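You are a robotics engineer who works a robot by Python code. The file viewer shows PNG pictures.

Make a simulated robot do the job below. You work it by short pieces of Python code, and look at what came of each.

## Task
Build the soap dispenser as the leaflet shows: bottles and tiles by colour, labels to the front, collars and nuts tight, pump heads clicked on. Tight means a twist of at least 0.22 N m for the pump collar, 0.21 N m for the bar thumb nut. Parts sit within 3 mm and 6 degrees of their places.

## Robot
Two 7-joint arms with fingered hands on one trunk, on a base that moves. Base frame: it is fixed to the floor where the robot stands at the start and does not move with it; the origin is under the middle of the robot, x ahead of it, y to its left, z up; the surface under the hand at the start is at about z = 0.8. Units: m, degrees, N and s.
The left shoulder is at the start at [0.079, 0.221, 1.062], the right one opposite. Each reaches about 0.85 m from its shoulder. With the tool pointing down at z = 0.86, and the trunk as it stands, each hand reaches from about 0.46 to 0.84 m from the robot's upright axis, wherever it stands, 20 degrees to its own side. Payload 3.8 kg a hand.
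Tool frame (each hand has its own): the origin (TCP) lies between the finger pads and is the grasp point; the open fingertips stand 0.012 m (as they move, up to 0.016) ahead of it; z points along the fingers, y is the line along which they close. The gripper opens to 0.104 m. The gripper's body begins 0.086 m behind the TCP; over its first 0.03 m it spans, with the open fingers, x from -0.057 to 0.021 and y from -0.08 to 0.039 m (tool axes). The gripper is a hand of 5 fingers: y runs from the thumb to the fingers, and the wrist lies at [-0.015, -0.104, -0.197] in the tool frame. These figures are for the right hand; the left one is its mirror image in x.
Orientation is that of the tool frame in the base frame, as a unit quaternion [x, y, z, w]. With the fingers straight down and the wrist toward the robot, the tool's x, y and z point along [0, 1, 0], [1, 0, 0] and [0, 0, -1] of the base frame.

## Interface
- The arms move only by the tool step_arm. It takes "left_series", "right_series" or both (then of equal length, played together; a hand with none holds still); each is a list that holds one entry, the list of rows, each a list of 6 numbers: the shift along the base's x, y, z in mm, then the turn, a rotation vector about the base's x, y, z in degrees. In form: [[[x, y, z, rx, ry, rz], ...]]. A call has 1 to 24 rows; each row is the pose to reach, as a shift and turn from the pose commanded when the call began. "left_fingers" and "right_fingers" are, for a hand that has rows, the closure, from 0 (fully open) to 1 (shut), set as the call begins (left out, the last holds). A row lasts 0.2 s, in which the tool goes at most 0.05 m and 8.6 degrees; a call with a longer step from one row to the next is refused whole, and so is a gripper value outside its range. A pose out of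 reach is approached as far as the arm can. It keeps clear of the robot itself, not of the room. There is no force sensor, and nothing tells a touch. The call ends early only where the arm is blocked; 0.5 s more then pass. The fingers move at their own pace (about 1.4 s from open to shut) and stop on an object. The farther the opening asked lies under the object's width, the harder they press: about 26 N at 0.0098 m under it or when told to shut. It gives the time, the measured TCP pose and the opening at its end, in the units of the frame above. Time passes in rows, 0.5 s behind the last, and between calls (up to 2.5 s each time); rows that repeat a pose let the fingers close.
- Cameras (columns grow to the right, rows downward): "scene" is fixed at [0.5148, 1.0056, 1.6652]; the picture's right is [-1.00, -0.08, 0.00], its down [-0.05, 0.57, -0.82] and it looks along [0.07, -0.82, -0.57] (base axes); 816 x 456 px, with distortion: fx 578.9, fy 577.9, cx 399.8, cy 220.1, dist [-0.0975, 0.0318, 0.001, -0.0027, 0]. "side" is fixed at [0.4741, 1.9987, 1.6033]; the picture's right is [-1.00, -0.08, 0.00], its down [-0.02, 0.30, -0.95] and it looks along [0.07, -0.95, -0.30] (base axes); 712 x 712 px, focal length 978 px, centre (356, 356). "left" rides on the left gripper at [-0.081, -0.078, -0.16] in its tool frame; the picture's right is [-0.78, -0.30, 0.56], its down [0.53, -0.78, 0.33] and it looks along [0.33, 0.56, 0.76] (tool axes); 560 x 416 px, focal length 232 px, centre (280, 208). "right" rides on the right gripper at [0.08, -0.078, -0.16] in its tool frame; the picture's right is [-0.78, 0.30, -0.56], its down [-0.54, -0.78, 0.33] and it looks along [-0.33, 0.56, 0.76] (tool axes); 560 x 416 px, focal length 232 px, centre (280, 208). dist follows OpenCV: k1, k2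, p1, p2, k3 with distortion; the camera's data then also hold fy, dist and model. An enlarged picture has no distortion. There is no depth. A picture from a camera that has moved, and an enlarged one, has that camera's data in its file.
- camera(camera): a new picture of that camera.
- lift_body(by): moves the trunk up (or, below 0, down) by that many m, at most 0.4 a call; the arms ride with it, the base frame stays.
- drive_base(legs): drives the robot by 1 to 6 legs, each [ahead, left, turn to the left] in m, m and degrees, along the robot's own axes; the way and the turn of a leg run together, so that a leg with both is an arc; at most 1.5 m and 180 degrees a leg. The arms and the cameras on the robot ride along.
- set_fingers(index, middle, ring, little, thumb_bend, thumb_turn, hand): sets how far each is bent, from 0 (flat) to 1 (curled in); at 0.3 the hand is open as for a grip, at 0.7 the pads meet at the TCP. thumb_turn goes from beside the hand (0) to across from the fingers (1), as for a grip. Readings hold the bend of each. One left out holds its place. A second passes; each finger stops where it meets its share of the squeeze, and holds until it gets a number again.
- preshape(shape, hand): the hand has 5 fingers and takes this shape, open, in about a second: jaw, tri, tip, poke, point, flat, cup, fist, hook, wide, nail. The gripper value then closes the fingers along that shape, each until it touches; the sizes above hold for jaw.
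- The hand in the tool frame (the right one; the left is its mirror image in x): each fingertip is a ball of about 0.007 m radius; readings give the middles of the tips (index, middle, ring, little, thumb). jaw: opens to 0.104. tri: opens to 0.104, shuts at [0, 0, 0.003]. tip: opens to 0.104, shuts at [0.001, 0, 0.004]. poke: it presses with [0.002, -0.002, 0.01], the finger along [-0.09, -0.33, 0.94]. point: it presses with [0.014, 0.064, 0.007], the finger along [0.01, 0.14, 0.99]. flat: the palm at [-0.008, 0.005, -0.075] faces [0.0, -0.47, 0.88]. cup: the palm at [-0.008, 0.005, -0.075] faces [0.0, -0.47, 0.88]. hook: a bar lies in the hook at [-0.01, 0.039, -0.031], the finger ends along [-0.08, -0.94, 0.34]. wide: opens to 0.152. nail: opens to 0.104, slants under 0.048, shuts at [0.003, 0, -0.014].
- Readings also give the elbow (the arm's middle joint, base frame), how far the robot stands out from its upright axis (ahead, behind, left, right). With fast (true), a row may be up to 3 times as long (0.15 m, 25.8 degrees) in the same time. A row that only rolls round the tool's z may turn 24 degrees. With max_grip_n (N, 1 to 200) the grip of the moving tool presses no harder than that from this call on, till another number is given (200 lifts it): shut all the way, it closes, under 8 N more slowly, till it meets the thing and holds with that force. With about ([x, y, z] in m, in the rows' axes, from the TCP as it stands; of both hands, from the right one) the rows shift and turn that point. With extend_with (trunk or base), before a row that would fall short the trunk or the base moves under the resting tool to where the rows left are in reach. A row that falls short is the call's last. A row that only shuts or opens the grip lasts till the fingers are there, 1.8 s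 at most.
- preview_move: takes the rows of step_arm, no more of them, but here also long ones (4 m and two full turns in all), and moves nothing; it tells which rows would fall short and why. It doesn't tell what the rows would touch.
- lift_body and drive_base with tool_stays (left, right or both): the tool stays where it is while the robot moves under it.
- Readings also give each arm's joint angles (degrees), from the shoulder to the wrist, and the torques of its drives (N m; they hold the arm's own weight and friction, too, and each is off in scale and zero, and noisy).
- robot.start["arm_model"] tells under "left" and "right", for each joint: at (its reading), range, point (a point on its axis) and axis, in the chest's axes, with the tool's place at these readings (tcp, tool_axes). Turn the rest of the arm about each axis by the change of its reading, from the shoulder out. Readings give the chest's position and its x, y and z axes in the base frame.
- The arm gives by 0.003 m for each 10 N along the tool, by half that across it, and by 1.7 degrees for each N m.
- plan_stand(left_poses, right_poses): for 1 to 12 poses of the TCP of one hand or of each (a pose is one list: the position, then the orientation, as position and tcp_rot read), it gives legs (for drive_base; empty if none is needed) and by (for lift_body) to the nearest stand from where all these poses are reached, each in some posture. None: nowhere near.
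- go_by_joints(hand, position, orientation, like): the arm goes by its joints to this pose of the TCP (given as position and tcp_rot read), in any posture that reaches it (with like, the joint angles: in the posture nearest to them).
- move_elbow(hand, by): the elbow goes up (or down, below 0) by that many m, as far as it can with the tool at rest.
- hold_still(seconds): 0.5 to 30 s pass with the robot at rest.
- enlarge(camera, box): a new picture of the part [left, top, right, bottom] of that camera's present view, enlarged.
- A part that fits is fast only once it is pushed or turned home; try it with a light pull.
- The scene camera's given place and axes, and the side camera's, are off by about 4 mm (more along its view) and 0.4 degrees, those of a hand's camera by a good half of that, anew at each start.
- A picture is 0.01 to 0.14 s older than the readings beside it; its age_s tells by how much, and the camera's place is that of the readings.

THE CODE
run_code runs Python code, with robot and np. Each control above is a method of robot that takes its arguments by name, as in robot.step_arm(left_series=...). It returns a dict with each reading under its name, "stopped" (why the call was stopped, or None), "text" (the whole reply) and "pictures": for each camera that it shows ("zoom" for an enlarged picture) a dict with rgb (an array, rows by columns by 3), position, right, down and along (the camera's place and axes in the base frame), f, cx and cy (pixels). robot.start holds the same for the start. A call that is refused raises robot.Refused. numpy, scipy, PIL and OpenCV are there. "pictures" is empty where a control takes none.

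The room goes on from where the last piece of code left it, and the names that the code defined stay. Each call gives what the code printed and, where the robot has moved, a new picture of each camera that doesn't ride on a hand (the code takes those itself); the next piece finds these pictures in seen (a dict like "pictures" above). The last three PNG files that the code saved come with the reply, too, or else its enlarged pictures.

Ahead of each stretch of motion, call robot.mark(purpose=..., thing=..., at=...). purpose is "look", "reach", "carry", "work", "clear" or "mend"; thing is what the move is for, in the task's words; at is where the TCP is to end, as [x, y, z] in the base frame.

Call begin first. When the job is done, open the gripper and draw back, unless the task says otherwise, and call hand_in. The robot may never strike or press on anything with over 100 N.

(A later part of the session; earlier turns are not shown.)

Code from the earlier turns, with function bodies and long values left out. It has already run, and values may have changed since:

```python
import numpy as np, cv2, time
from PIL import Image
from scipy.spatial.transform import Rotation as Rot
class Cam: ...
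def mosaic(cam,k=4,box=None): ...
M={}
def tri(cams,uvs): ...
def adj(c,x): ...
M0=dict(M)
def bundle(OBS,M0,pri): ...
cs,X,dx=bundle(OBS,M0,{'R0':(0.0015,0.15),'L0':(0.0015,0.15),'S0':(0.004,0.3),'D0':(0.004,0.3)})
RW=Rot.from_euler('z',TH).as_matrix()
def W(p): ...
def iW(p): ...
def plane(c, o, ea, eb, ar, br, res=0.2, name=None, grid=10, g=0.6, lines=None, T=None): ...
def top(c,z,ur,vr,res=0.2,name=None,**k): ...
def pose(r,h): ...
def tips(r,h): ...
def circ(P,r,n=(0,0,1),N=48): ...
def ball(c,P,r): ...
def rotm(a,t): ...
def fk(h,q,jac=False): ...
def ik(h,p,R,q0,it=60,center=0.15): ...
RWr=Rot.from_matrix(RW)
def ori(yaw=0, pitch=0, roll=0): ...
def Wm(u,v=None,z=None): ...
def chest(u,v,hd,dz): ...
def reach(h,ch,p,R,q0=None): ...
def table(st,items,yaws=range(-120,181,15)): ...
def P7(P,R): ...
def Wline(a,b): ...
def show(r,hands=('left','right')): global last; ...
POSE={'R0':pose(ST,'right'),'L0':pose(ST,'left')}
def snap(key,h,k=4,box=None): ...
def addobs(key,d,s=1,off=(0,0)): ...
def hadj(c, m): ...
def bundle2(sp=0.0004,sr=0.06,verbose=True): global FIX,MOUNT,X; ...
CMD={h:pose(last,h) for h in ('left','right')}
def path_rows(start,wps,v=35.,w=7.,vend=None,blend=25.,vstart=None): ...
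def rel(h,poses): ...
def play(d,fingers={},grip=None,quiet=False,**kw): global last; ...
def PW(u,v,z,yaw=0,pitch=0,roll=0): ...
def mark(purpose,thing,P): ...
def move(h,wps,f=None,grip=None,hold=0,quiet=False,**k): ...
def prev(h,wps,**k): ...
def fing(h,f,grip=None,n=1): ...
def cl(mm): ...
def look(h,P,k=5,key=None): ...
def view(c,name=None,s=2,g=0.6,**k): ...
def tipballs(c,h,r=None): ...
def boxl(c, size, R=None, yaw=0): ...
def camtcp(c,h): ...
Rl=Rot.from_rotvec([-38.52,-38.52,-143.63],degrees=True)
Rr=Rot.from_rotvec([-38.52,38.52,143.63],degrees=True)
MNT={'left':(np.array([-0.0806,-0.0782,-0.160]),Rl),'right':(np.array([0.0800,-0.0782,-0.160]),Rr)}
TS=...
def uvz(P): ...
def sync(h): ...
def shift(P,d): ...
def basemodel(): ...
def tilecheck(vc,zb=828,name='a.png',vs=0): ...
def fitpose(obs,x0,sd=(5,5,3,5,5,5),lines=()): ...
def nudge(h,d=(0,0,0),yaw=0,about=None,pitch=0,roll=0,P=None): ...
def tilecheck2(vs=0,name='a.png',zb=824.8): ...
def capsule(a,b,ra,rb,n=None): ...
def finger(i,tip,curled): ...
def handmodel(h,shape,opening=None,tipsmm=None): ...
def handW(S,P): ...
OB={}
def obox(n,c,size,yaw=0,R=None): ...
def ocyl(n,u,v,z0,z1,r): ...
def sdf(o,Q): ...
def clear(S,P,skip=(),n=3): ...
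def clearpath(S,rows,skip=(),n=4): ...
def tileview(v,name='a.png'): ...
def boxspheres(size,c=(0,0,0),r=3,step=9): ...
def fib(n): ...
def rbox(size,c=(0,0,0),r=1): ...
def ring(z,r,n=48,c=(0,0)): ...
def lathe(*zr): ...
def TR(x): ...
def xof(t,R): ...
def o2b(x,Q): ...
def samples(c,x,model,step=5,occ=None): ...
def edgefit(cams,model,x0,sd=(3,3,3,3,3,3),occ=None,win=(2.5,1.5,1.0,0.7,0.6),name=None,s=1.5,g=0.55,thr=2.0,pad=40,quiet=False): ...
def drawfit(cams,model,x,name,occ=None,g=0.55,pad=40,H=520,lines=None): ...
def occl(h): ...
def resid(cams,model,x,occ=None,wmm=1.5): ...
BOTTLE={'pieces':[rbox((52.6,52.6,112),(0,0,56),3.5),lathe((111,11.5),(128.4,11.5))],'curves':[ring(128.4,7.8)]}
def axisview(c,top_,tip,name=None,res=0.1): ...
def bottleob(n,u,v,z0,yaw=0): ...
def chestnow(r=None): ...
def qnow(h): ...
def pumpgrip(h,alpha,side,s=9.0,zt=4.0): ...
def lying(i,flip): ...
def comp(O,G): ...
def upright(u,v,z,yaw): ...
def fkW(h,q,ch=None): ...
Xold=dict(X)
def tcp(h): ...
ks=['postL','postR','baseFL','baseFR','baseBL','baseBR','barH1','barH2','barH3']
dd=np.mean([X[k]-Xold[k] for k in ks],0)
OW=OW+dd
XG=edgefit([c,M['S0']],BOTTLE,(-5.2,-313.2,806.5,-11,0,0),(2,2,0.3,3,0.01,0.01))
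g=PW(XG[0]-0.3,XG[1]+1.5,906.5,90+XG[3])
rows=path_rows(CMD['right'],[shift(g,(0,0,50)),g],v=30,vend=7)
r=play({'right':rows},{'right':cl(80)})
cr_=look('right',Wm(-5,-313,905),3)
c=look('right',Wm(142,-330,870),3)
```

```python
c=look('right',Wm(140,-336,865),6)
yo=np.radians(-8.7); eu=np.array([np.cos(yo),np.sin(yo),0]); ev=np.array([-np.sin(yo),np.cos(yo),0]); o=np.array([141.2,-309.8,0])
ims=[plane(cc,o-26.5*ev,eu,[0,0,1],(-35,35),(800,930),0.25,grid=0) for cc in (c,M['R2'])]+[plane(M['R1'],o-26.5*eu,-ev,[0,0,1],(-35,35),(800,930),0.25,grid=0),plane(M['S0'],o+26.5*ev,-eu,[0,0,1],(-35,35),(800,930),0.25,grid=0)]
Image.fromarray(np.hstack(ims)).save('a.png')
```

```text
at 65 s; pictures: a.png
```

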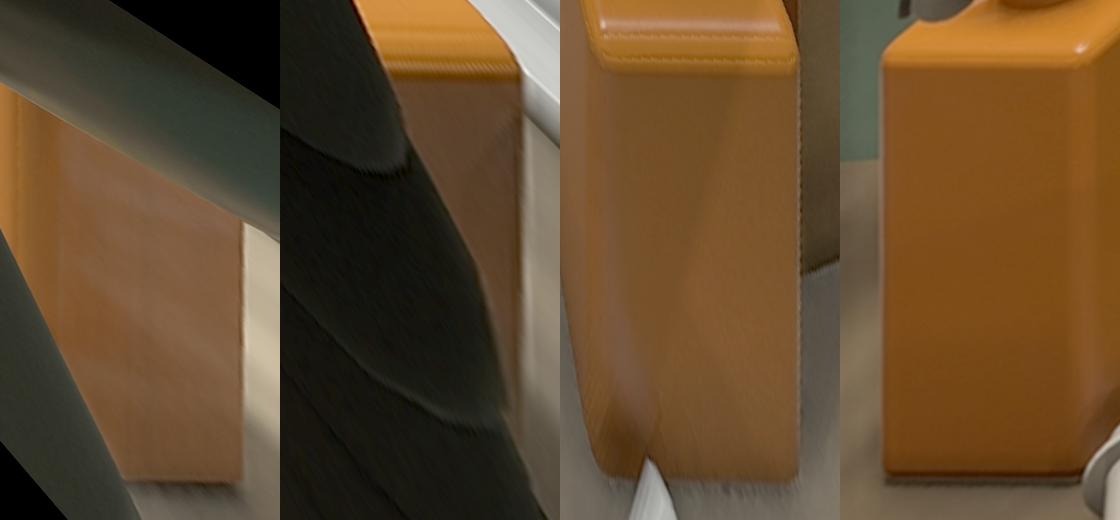

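```python
r=fing('right',1.0,grip=20); ft=np.array(r['right_fingertips'])*1000; print(ft); Pg=tcp('right'); print(uvz(Pg)); yc=((ft[0,1]+ft[1,1])/2+ft[4,1])/2; print(yc)
def handsdist(Sa,rows,Sb,Pb):
    B=handW(Sb,Pb); best=1
    for P in rows:
        A=handW(Sa,P); best=min(best,(np.linalg.norm(A[:,None,:3]-B[None,:,:3],axis=-1)-A[:,None,3]-B[None,:,3]).min())
    return round(best*1000,1)
del OB['b_green'],OB['b_greenN']
S=np.vstack([handmodel('right','tri',52),boxspheres((53,53,111),(0,yc,45))])
c0=uvz(CMD['right']); g=PW(-0.35-yc,68.4,951,0)
wps=[PW(c0[0],c0[1],935,c0[3]),PW(-50,-240,975,60),PW(-82,-120,978,25),PW(-78,55,978,0),PW(-30,68.4,968,0),g]
rows=path_rows(CMD['right'],wps,blend=20,vend=6,v=35,w=7.5); print(len(rows),clearpath(S,rows[1:]),handsdist(S,rows,handmodel('left','tri',72),CMD['left']))
prev('right',wps)
```

```text
right uvz [  -4.7 -311.8  907.8] yaw/pitch/roll [78.6  0.3 -0. ] open 0.0494 tri q [55.1, 64.3, -56.7, 86.9, 108.4, -69.5, -67.8]
   err mm [ 1.5 -0.6  1.3] deg [ 0.24 -0.09 -0.29] t 66.8
[[  8.7  27.2   4.4]
 [ -8.8  27.3   3.6]
 [-25.2  -7.  -55.9]
 [-35.5  -7.9 -62.3]
 [  0.9 -38.6   3.5]]
[  -5.22 -311.9   908.17   78.7     0.24   -0.04]
-5.675000000000001
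18 [(9.9, 'tiles', (-23, -29, 97), 16), (11.2, 'b_blue', (-23, 17, 49), 13), (12.0, 'pockets', (-23, -29, 97), 16), (17.7, 'postL', (23, 17, 40), 14)] 50.4
every row is in reach
right fingertips at the last pose, as now bent (base frame): [[0.667, -0.113, 0.948], [0.66, -0.13, 0.948], [0.623, -0.131, 1.008], [0.617, -0.141, 1.014], [0.603, -0.096, 0.949]]
at 67 s; pictures: scene, side
```

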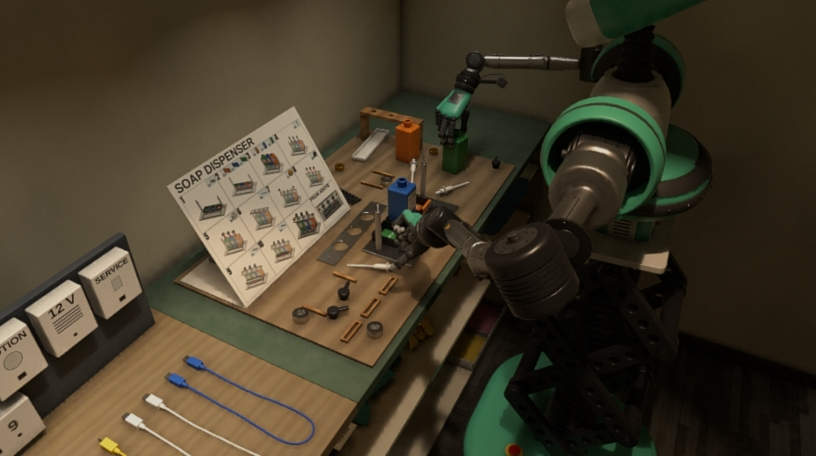

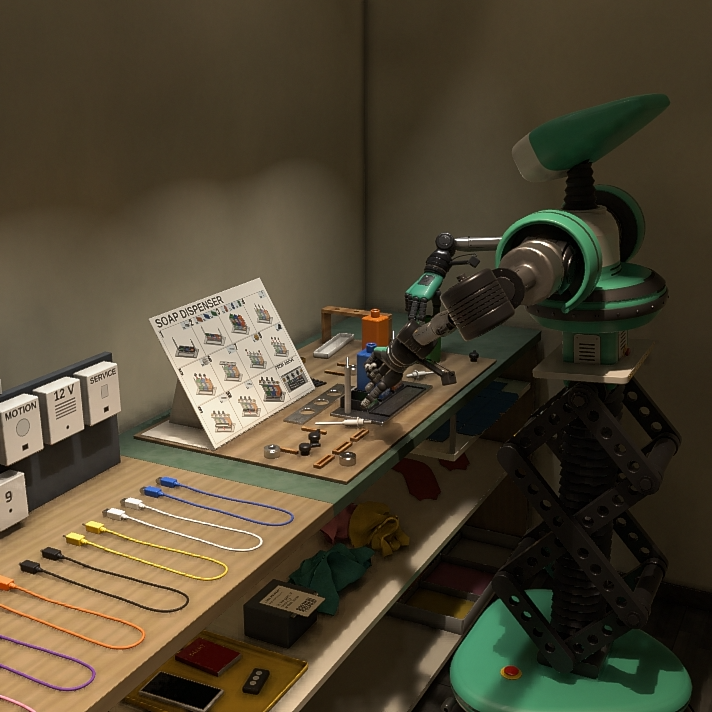

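```python
g=PW(2.5,68.4,951,0)
wps=[PW(c0[0],c0[1],935,c0[3]),PW(-50,-240,975,60),PW(-84,-120,978,25),PW(-84,66,978,0),PW(-30,68.4,968,0),g]
mark('carry','green bottle',g)
r=move('right',wps,blend=20,vend=6,v=35,w=7.5); print(uvz(tcp('right')),r['right_fingertips'],r['right_joint torques'],iW(r['right_elbow']))
cr_=look('right',Wm(0,68,880),3); cl_=look('left',Wm(0,68,890),3); cs_=look('scene',Wm(0,68,900),6)
occ=np.vstack([occl('left'),occl('right')])
x=edgefit([cr_,cl_,cs_],BOTTLE,(-0.3,68.4,847,0,0,0),(4,4,2,3,3,2),occ,win=(4,2.5,1.5,1,0.7,0.6)); drawfit([cr_,cl_,cs_],BOTTLE,x,'a.png',occ,lines=basemodel())
```

```text
right uvz [  2.8  69.  952.1] yaw/pitch/roll [ 0.3 -0.1  0.1] open 0.0441 tri q [70.9, 9.9, -77.2, 94.3, 31.2, -91.6, 76.1]
   err mm [0.3 0.6 1.1] deg [0.06 0.1  0.3 ] t 70.8
[  2.17  68.57 951.45   0.3   -0.07   0.03] [[0.0076, 0.027, 0.0042], [-0.0091, 0.0262, 0.0047], [-0.0245, -0.004, -0.0669], [-0.0371, -0.0046, -0.071], [0.0003, -0.0368, 0.0029]] [12.3, -2.04, 6.75, 6.06, -0.5, 0.25, 0.4] [-0.1846 -0.2628  1.1053]
fit [ -4.16  69.04 850.64  -1.15  -0.45   0.02] sd [0.06 0.06 0.07 0.16 0.05 0.06] n [213, 149, 181]
at 71 s; pictures: scene, side, a.png
```

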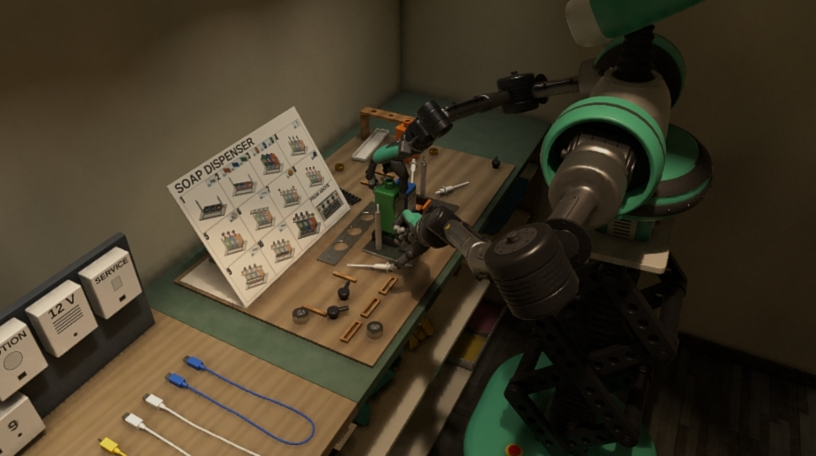

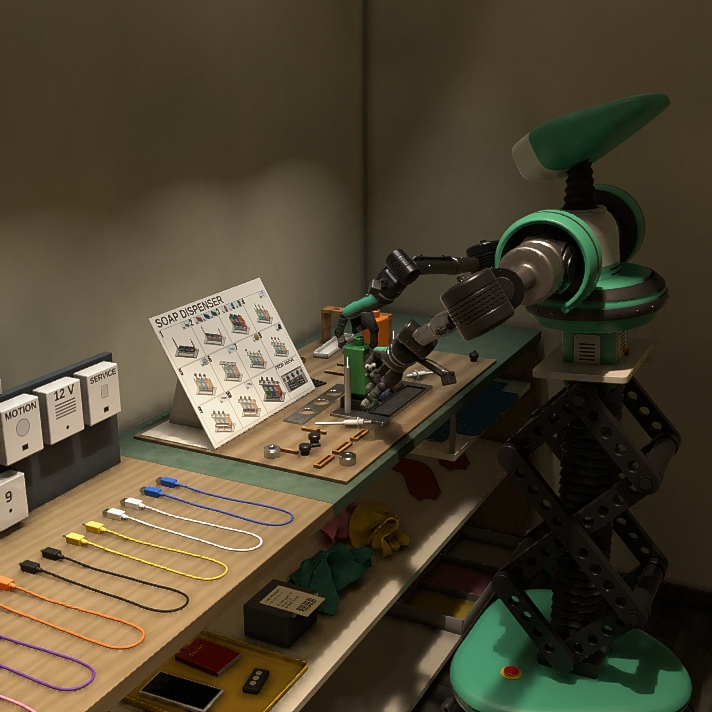

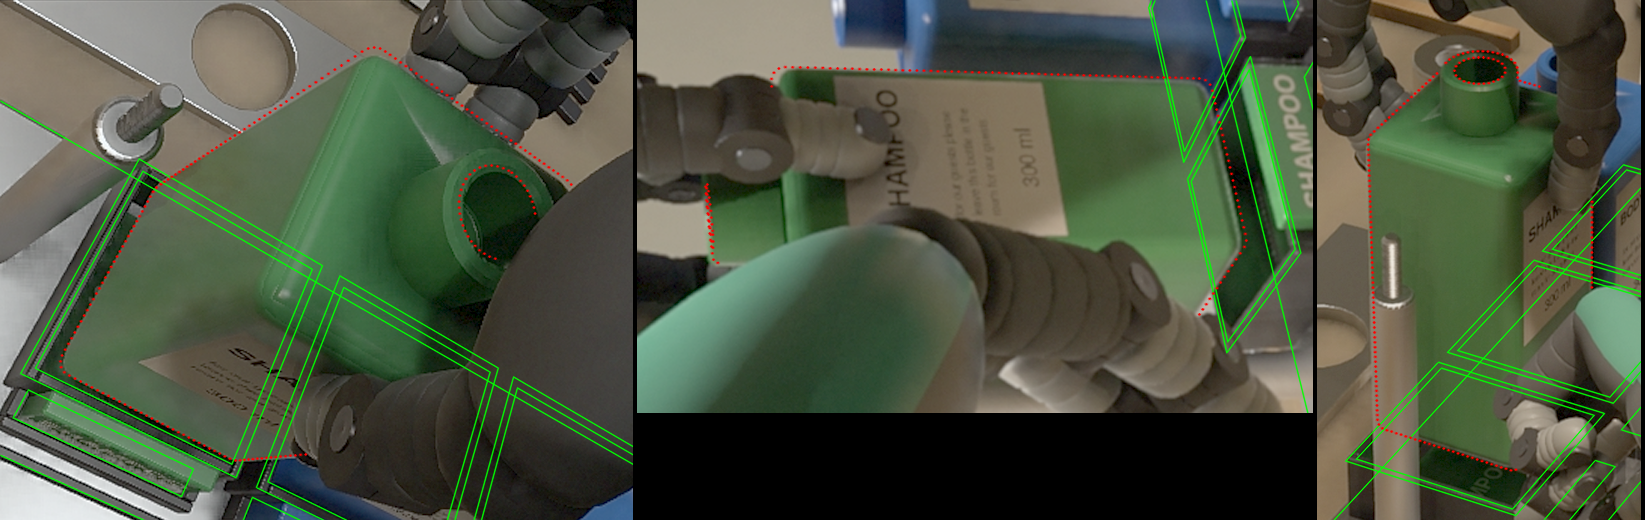

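```python
g1=nudge('right',(3.5,-0.5,-6),0.8); g2=nudge('right',(0,0,-31.5),P=g1)
r=move('right',[g1,g2],v=12,vend=3,blend=2,vstart=5); print(uvz(tcp('right')),r['right_joint torques'])
cr_=look('right',Wm(0,68,865),3); cl_=look('left',Wm(0,68,880),3); cs_=look('scene',Wm(0,68,880),6)
occ=np.vstack([occl('left'),occl('right')])
x=edgefit([cr_,cl_,cs_],BOTTLE,(-0.3,68.4,814,0,0,0),(3,3,2,3,2,2),occ); drawfit([cr_,cl_,cs_],BOTTLE,x,'a.png',occ)
```

```text
right uvz [  5.3  67.9 914.3] yaw/pitch/roll [0.9 0.2 0.1] open 0.0441 tri q [67.8, 10.1, -79.3, 92.0, 28.1, -87.2, 76.2]
   err mm [-0.7  0.   0.8] deg [ 0.13 -0.22  0.07] t 72.2
[  5.49  68.34 914.86   0.88   0.15   0.05] [11.32, -2.1, 5.02, 4.86, -0.28, 0.05, 0.21]
fit [ -0.14  67.49 813.39  -0.    -0.53  -0.09] sd [0.06 0.07 0.12 0.14 0.05 0.05] n [230, 121, 174]
at 72 s; pictures: scene, side, a.png
```

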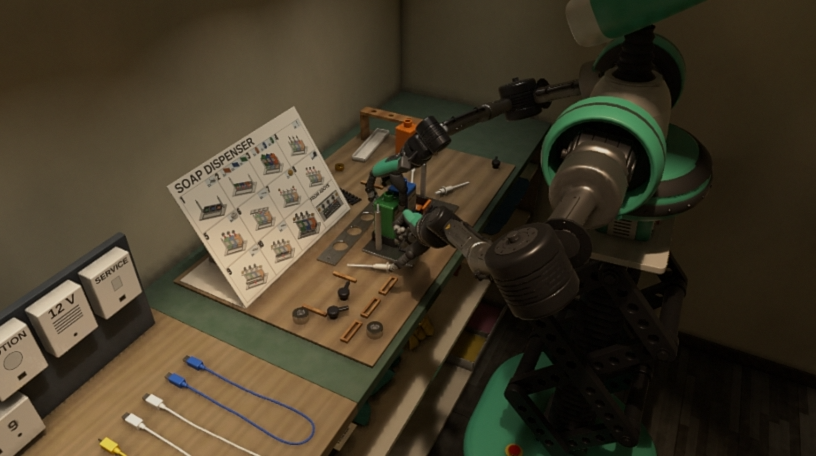

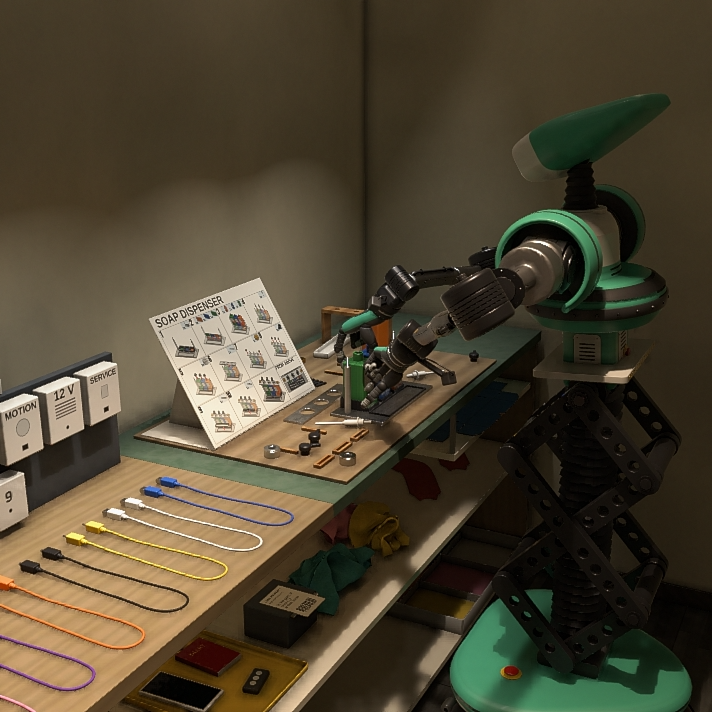

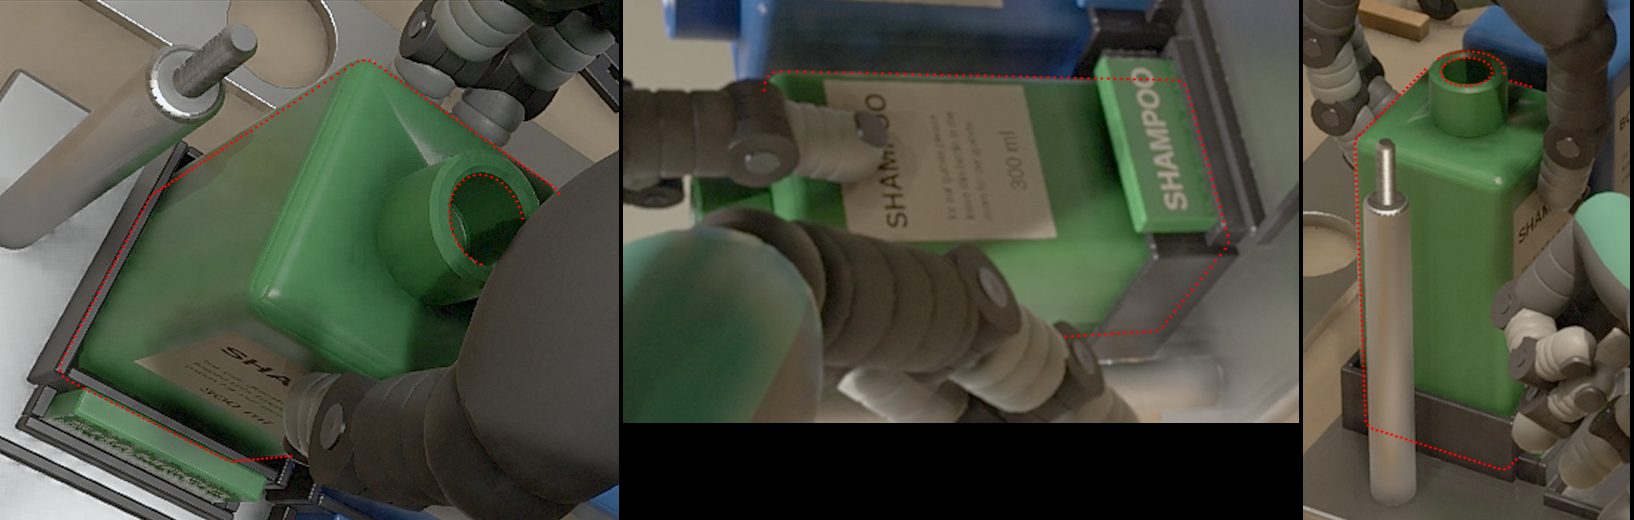

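```python
bottleob('b_green',-0.3,67.8,814.5)
yw=-53.7; e=np.array([np.cos(np.radians(yw)),np.sin(np.radians(yw))]); cO=np.array([141.0,-309.7])+1.5*e
g=PW(cO[0],cO[1],933.8,yw)
wps=[nudge('right',(0,0,62)),PW(110,-250,990,-45),shift(g,(0,0,35)),g]
rows=path_rows(CMD['right'],wps,blend=20,vend=5,v=40); print(len(rows),clearpath(handmodel('right','tri',72),rows[:-3]),clearpath(handmodel('right','tri',46),rows[-4:]))
prev('right',wps)
mark('clear','green bottle',wps[0])
r=fing('right',cl(76))
k=4
r=play({'right':rows[:k]},quiet=True) if False else None
mark('reach','orange bottle',g)
r=play({'right':rows[:-2]}); print(uvz(tcp('right')),r['right_fingertips'])
cr_=look('right',Wm(141,-310,900),3); cs_=look('scene',Wm(141,-310,890),7)
XO=edgefit([cr_,cs_],BOTTLE,(141,-309.7,806,-8.7,0,0),(2,2,0.3,2,0.01,0.01),occl('right'),name='a.png')
```

```text
15 [(4.1, 'b_green', (0, -42, 5), 0), (17.5, 'b_greenN', (0, -42, 5), 0), (23.9, 'b_blueN', (0, -42, 5), 3), (29.5, 'b_orangeN', (-8, 42, 5), 11)] [(2.2, 'b_orange', (0, -29, 5), 3), (9.4, 'b_orangeN', (0, -29, 5), 3), (20.3, 'rack', (-8, 28, 5), 3), (23.3, 'rack1', (-8, 28, 5), 3)]
every row is in reach
right fingertips at the last pose, as now bent (base frame): [[0.632, -0.538, 0.93], [0.615, -0.541, 0.93], [0.593, -0.516, 1.0], [0.581, -0.517, 1.005], [0.609, -0.478, 0.931]]
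right uvz [  5.3  67.9 913.5] yaw/pitch/roll [ 0.9  0.1 -0.1] open 0.077 tri q [67.8, 10.1, -79.4, 91.9, 28.1, -87.1, 76.2]
   err mm [-0.7  0.  -0. ] deg [-0.06 -0.1   0.07] t 73.9
right uvz [ 139.1 -310.2  961.1] yaw/pitch/roll [-53.4  -0.1   0. ] open 0.077 tri q [71.6, 37.0, -64.3, 76.1, 32.8, -93.6, 84.0]
   err mm [-2.1 -0.7 -1.1] deg [0.1  0.06 0.12] t 77.2
[ 139.11 -310.75  960.45  -53.39   -0.2    -0.04] [[0.008, 0.0455, 0.0042], [-0.0093, 0.0446, 0.0048], [-0.025, -0.0067, -0.0542], [-0.0349, -0.009, -0.0616], [0.0002, -0.0456, 0.0032]]
fit [ 141.26 -310.64  805.92   -9.87   -0.     -0.  ] sd [0.04 0.06 0.08 0.13 0.01 0.01] n [296, 261]
at 77 s; pictures: scene, side, a.png
```

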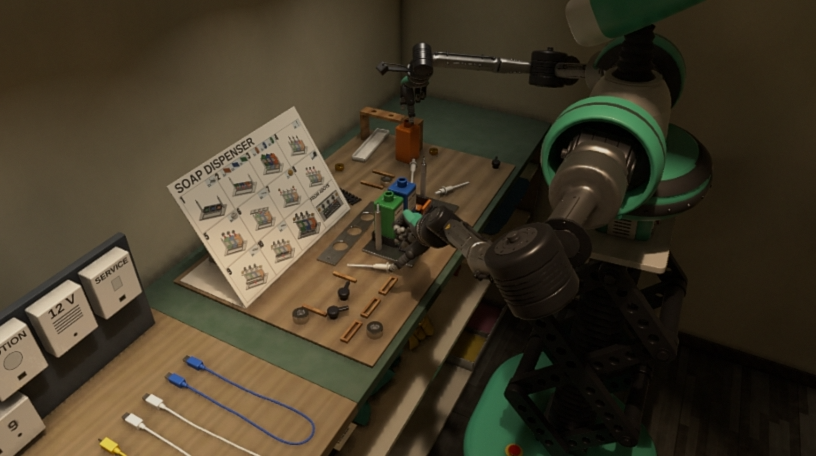

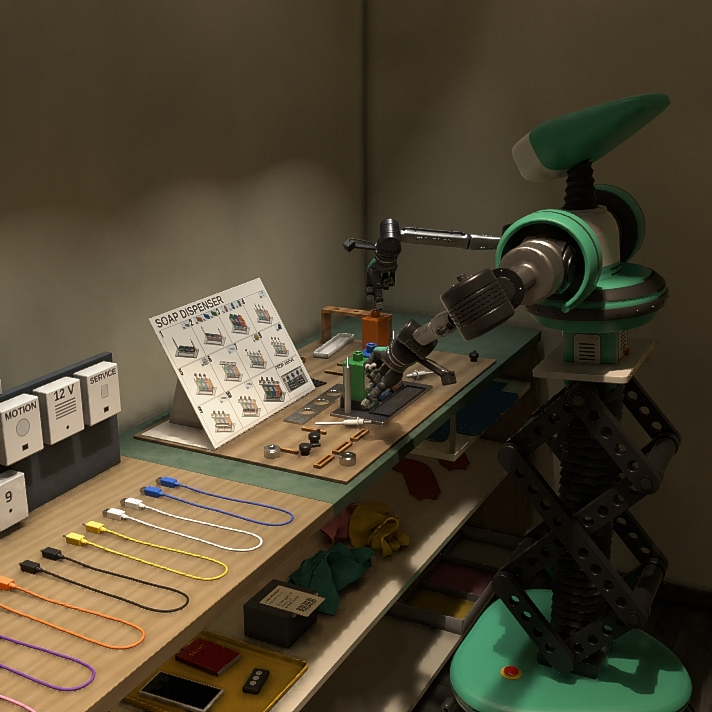

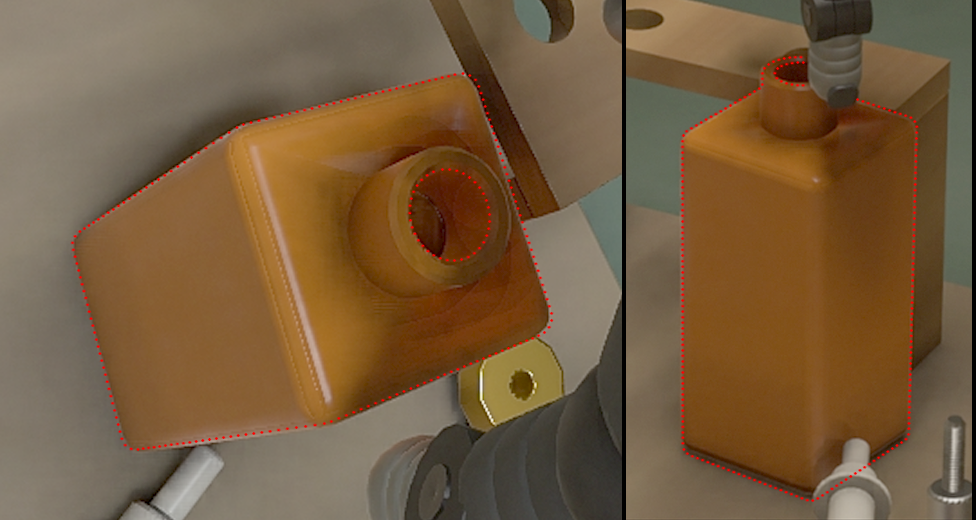

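```python
g=PW(143.5,-311.0,934.4,yw)
r=move('right',[g],f=cl(42),v=16,vend=5); print(uvz(tcp('right')),r['right_joint torques'])
r=fing('right',1.0,grip=24); ft=np.array(r['right_fingertips'])*1000; print(ft); Pg=tcp('right'); print(uvz(Pg),r['right_joint torques'])
cr_=look('right',Wm(141,-310,900),3); cs_=look('scene',Wm(141,-310,890),7); cd_=look('side',Wm(141,-310,930),14)
x=edgefit([cr_,cs_],BOTTLE,XO,(2,2,0.5,3,2,2),occl('right'),name='a.png'); view(cd_,'b.png',s=1,g=0.5);
```

```text
right uvz [ 140.8 -312.4  934.6] yaw/pitch/roll [-53.4  -0.1   0. ] open 0.0444 tri q [69.5, 36.1, -64.8, 73.9, 31.5, -90.6, 84.7]
   err mm [-2.7 -1.4  0.2] deg [0.1  0.06 0.32] t 78.2
[ 141.75 -313.24  934.47  -53.38   -0.08   -0.01] [14.13, 0.79, 5.8, 5.01, -0.46, 0.1, 0.27]
right uvz [ 142.7 -311.1  935.4] yaw/pitch/roll [-53.4  -0.    0. ] open 0.0144 tri q [69.5, 36.1, -64.8, 73.9, 31.5, -90.7, 84.7]
   err mm [-0.8 -0.1  1. ] deg [0.   0.   0.32] t 79.7
[[  9.3  13.9   2.9]
 [ -9.5  13.    4. ]
 [-25.6  -6.8 -57. ]
 [-36.3  -7.7 -63.1]
 [  0.  -17.4   2.7]]
[ 142.74 -312.56  935.12  -53.37   -0.01   -0.  ] [14.02, 0.87, 5.46, 5.48, -0.42, -0.03, 0.31]
fit [ 142.82 -313.07  804.97  -10.49   -0.04   -0.38] sd [0.09 0.08 0.09 0.15 0.06 0.06] n [200, 250]
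at 80 s; pictures: scene, side, a.png, b.png
```

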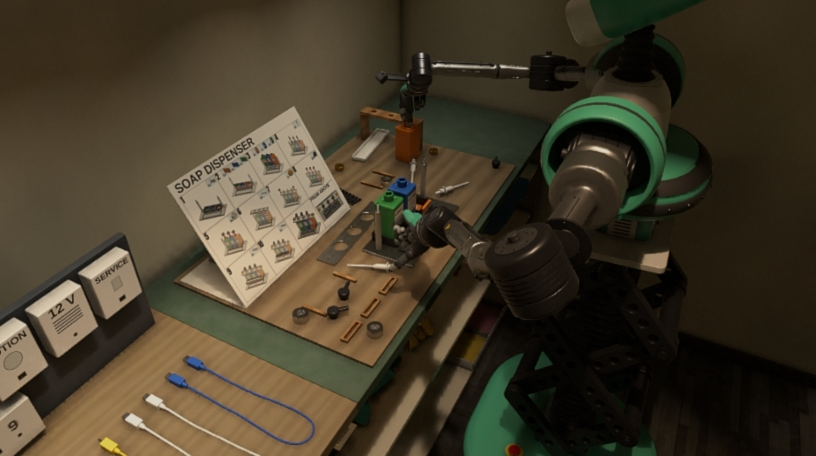

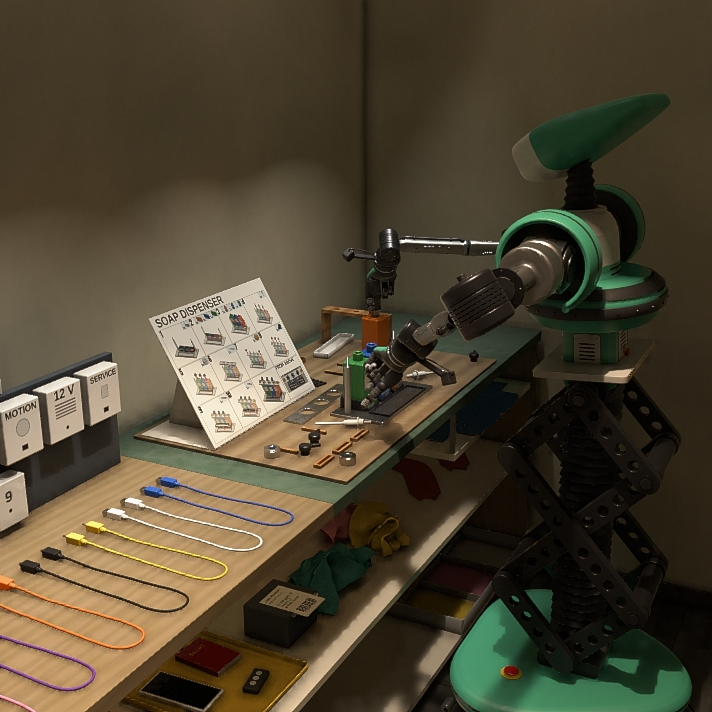

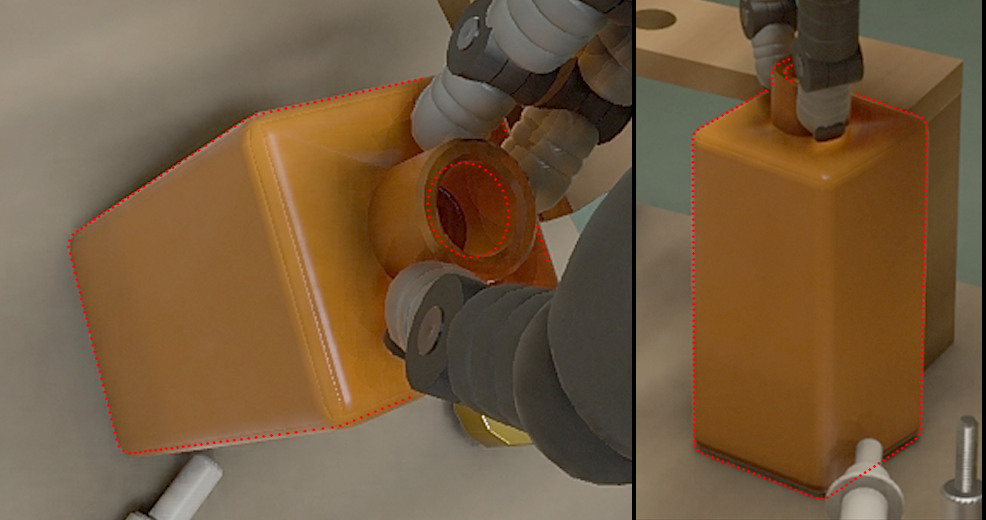

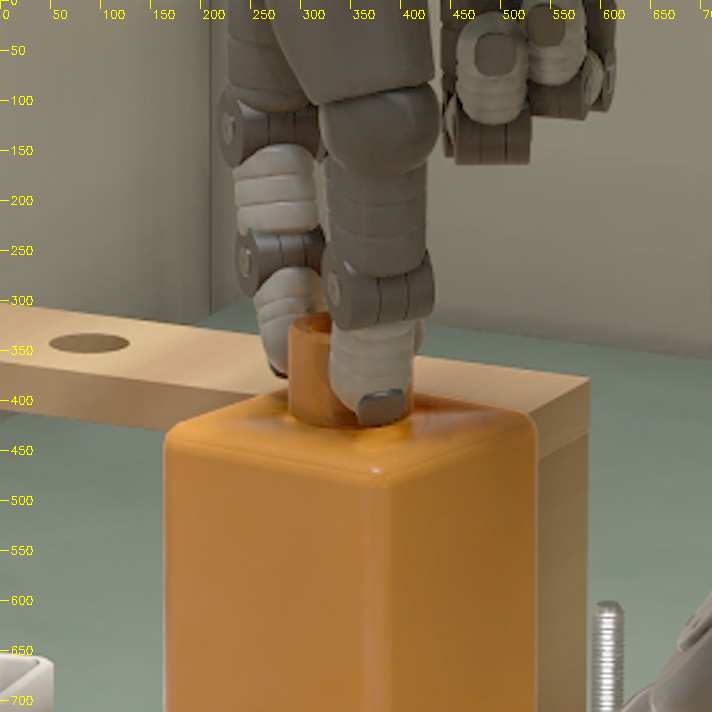

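```python
del OB['b_orange'],OB['b_orangeN']
Sb=boxspheres((53,53,111),(0,0,72.5)); Sb[:,:3]=Rot.from_euler('z',-43.4,degrees=True).apply(Sb[:,:3])
S=np.vstack([handmodel('right','tri',18),Sb])
g=PW(0.5,-68.4,977,136.6)
mark('carry','orange bottle',g)
r=move('right',[PW(143.5,-311,950,yw),PW(140,-300,968,yw+5)],v=14,blend=8,vstart=4); print(r['right_fingertips'],r['right_joint torques'],uvz(tcp('right')))
cr_=look('right',Wm(140,-300,930),3); cs_=look('scene',Wm(140,-300,910),7)
x=edgefit([cr_,cs_],BOTTLE,(139,-301,838,-5,0,0),(3,3,3,3,2,2),occl('right'),name='a.png')
wps=[PW(115,-235,1000,10),PW(82,-110,1002,100),PW(70,-68.4,1000,132),PW(25,-68.4,992,136.6),g]
rows=path_rows(CMD['right'],wps,blend=18,vend=6,v=30,w=8.2); print(len(rows),clearpath(S,rows))
prev('right',wps)
```

```text
right uvz [ 140.1 -299.7  967.4] yaw/pitch/roll [-48.6   0.    0.1] open 0.0127 tri q [71.3, 37.3, -63.4, 78.2, 32.9, -92.5, 80.6]
   err mm [ 0.1  0.3 -0.6] deg [ 0.06 -0.1   0.07] t 81.2
[[0.0091, 0.0136, 0.0035], [-0.0086, 0.0122, 0.004], [-0.0254, -0.0049, -0.0655], [-0.0365, -0.0052, -0.0698], [0.0, -0.0174, 0.0027]] [13.91, 0.99, 5.97, 5.56, -0.43, 0.14, 0.29] [ 140.07 -299.88  967.64  -48.62    0.01    0.02]
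fit [ 136.22 -301.67  840.89   -7.76   -1.58   -1.8 ] sd [0.1  0.08 0.11 0.16 0.05 0.05] n [225, 222]
27 [(9.3, 'tiles', (5, 26, 125), 26), (10.5, 'pockets', (-33, 0, 125), 26), (13.2, 'b_blue', (0, 33, 77), 23), (17.5, 'postR', (33, 0, 67), 24)]
right hand would fall short: row 22, 23, 24 (row 22: joint 2, 3, 6 at its end (1 is at the shoulder); short by 0.003 m and 107.0 degrees; another posture of the arm reaches the last pose; with extend_with the robot looks for a place from which the rows are in reach)
right fingertips at the last pose, as now bent (base frame): [[0.568, -0.227, 0.974], [0.585, -0.221, 0.975], [0.606, -0.229, 1.044], [0.618, -0.226, 1.048], [0.588, -0.251, 0.975]]
at 81 s; pictures: scene, side, a.png
```

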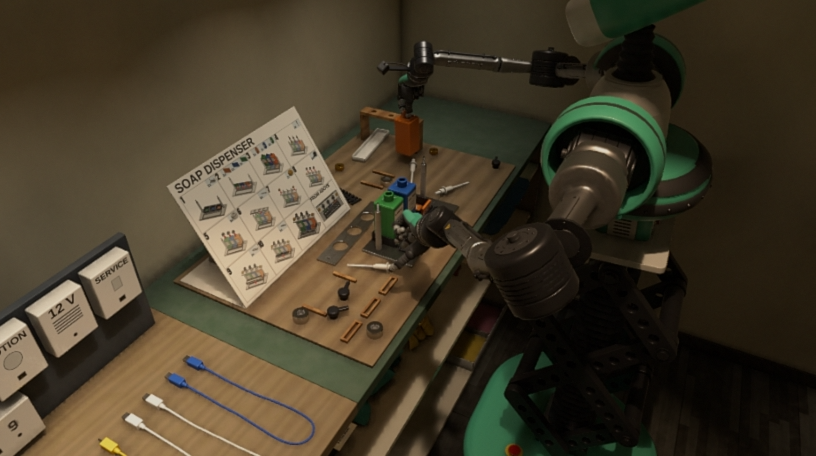

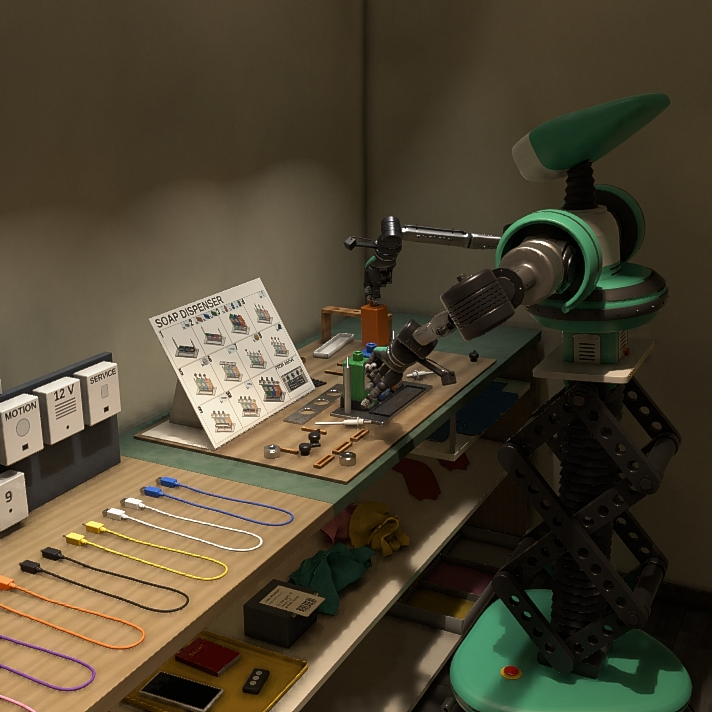

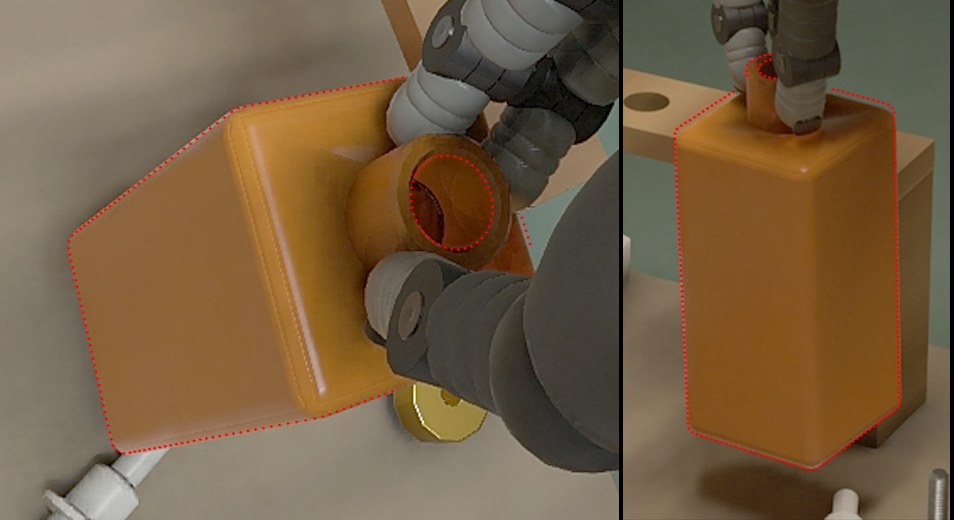

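```python
def rel(h,poses):
    p0,R0_=CMD[h]; out=[]; pv=np.zeros(3)
    for p,R in poses:
        w=(R*R0_.inv()).as_rotvec(degrees=True); n=np.linalg.norm(w)
        if n>1e-6:
            w2=w*(n-360)/n
            if np.linalg.norm(w2-pv)<np.linalg.norm(w-pv): w=w2
        pv=w; out.append([float(a) for a in np.r_[(p-p0)*1000,w]])
    return out
def retarget(P,xn,xd):
    tn,Rn=TR(xn); td,Rd=TR(xd); dR=RWr*Rd*Rn.inv()*RWr.inv()
    return (Wm(td)+dR.apply(P[0]-Wm(tn)),dR*P[1])
Pn=tcp('right'); XH=x.copy()
g=retarget(Pn,XH,(-0.35,-68.4,851,180,0,0)); print(uvz(g))
wps=[PW(115,-235,1000,10),PW(82,-110,1002,100),retarget(Pn,XH,(70,-68.4,873,175,0,0)),retarget(Pn,XH,(25,-68.4,866,180,0,0)),g]
rows=path_rows(CMD['right'],wps,blend=18,vend=6,v=30,w=8.2); print(len(rows),clearpath(S,rows))
prev('right',wps)
q=qnow('right'); ch=chestnow()
for P in rows[::3]+[rows[-1]]:
    q,e,m,J=reach('right',ch,P[0],P[1],q); print(np.round(np.degrees(q)),round(m),np.round(iW(J[3])*1000))
```

```text
[ -0.44 -66.71 977.81 139.17   0.03   2.41]
27 [(7.2, 'tiles', (0, 33, 125), 26), (10.0, 'pockets', (-33, 0, 125), 26), (13.1, 'b_blue', (-33, 0, 48), 26), (14.4, 'postR', (33, 0, 125), 24)]
every row is in reach
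right fingertips at the last pose, as now bent (base frame): [[0.567, -0.226, 0.975], [0.584, -0.219, 0.975], [0.608, -0.225, 1.043], [0.62, -0.221, 1.047], [0.589, -0.249, 0.975]]
[ 75.  40. -70.  81.  38. -89.  80.] 26 [-225. -409. 1146.]
[ 77.  47. -72.  90.  46. -77.  62.] 38 [-244. -436. 1157.]
[ 77.  51. -71.  93.  57. -66.  39.] 49 [-256. -450. 1163.]
[ 77.  50. -69.  90.  72. -61.  10.] 54 [-253. -447. 1162.]
[ 76.  45. -66.  83.  88. -64. -20.] 51 [-237. -428. 1156.]
[ 77.  36. -65.  72.  98. -73. -47.] 42 [-212. -392. 1153.]
[ 81.  25. -67.  57. 106. -86. -71.] 29 [-185. -340. 1165.]
[  88.    8.  -73.   32.  110. -101.  -97.] 14 [-164. -253. 1190.]
[  87.   14.  -81.   50.  116. -101.  -99.] 14 [-168. -283. 1185.]
[ 86.  19. -83.  60. 118. -97. -95.] 18 [-173. -310. 1179.]
at 81 s; pictures: scene, side
```

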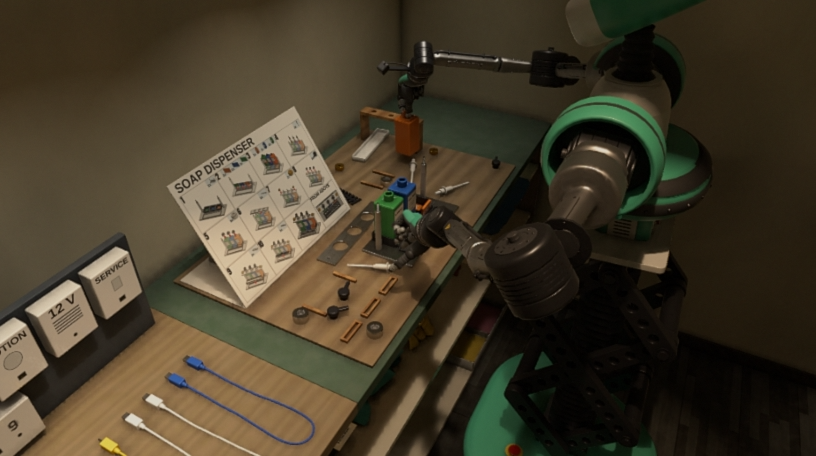

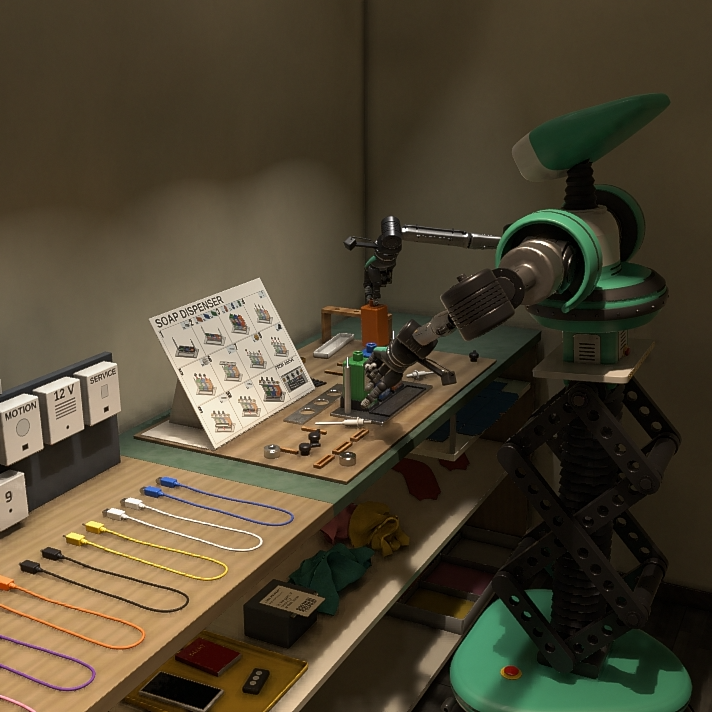

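```python
wps=[PW(112,-235,1000,10),PW(74,-112,1002,100),retarget(Pn,XH,(60,-68.4,873,176,0,0)),retarget(Pn,XH,(22,-68.4,866,180,0,0)),g]
rows=path_rows(CMD['right'],wps,blend=18,vend=6,v=30,w=8.2); print(len(rows),clearpath(S,rows))
r=play({'right':rows}); print(uvz(tcp('right')),r['right_fingertips'],r['right_joint torques'])
cr_=look('right',Wm(0,-68,895),3); cl_=look('left',Wm(0,-68,900),4); cs_=look('scene',Wm(0,-68,900),6)
occ=np.vstack([occl('left'),occl('right')])
x=edgefit([cr_,cl_,cs_],BOTTLE,(-0.3,-68.4,850,0,0,0),(4,4,2,3,3,2),occ,win=(4,2.5,1.5,1,0.7,0.6)); drawfit([cr_,cl_,cs_],BOTTLE,x,'a.png',occ,lines=basemodel())
```

```text
27 [(7.2, 'tiles', (0, 33, 125), 26), (10.0, 'pockets', (-33, 0, 125), 26), (13.1, 'b_blue', (-33, 0, 48), 26), (14.5, 'postR', (33, 0, 125), 24)]
right uvz [ -2.9 -69.5 975.1] yaw/pitch/roll [139.2  -0.1   2.6] open 0.0115 tri q [78.2, 17.8, -68.5, 61.2, 105.6, -103.2, -92.4]
   err mm [-2.5 -2.8 -2.7] deg [-0.23  0.04  0.05] t 87.5
[ -3.08 -69.19 976.43 139.18  -0.14   2.57] [[0.0105, 0.0129, 0.0045], [-0.0101, 0.0109, 0.0039], [-0.0254, -0.0049, -0.0655], [-0.0368, -0.0056, -0.0709], [-0.0012, -0.0164, 0.0034]] [14.52, -1.07, 5.75, 4.96, 0.66, -0.18, 0.27]
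fit [  0.19 -69.71 849.89  -3.66   0.64  -1.02] sd [0.11 0.13 0.07 0.21 0.07 0.09] n [128, 122, 109]
at 87 s; pictures: scene, side, a.png
```

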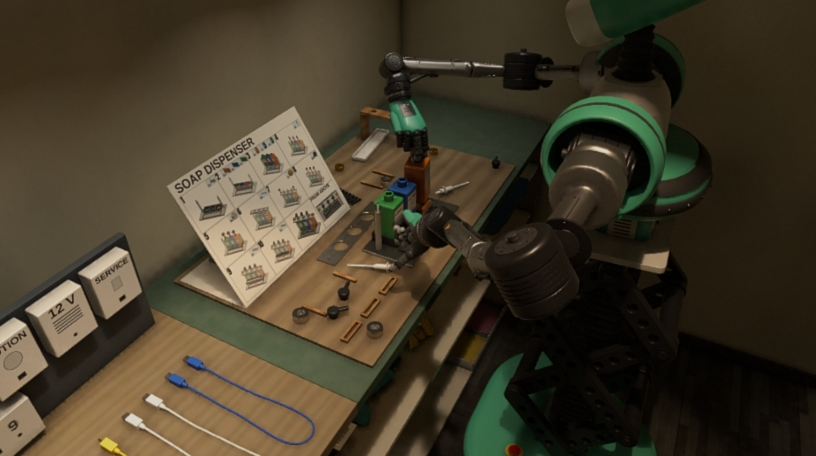

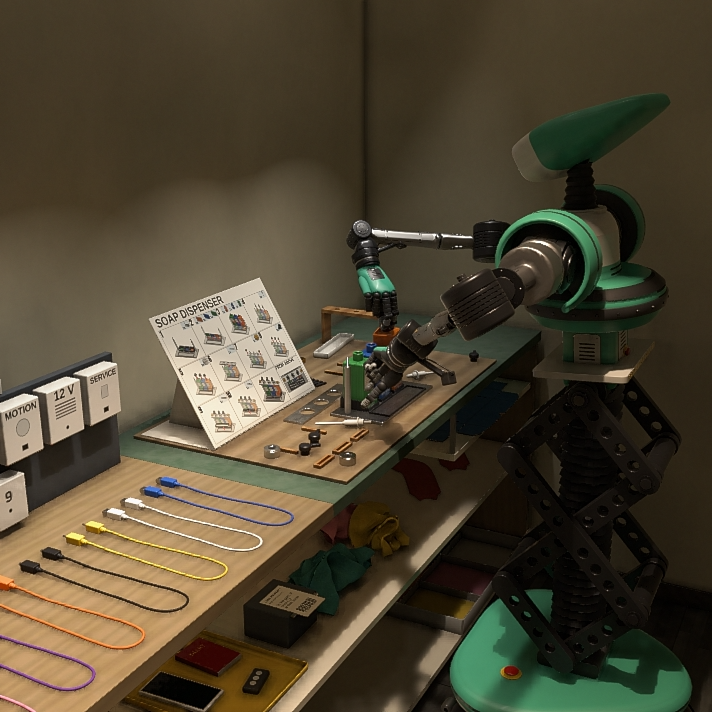

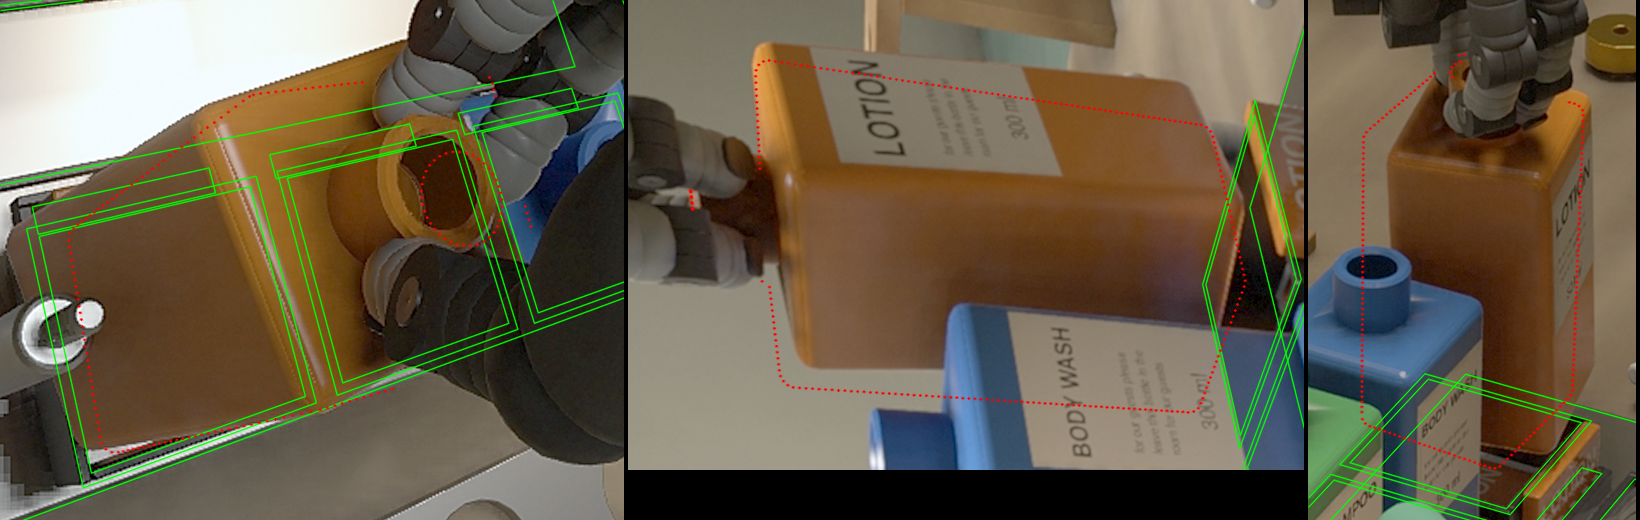

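```python
x=edgefit([cr_,cl_,cs_],BOTTLE,(-10,-78,850,-3,-3.5,-4),(6,6,3,5,4,4),occ,win=(5,4,2.5,1.5,1,0.7,0.6)); drawfit([cr_,cl_,cs_],BOTTLE,x,'a.png',occ)
c=look('right',Wm(-3,-69,975),6); view(c,'b.png',s=1.6,lines=tipballs(c,'right'));
```

```text
fit [ -5.78 -79.88 848.21   8.18  -1.14  -4.73] sd [0.07 0.07 0.05 0.13 0.05 0.05] n [174, 223, 185]
at 87 s; pictures: a.png, b.png
```

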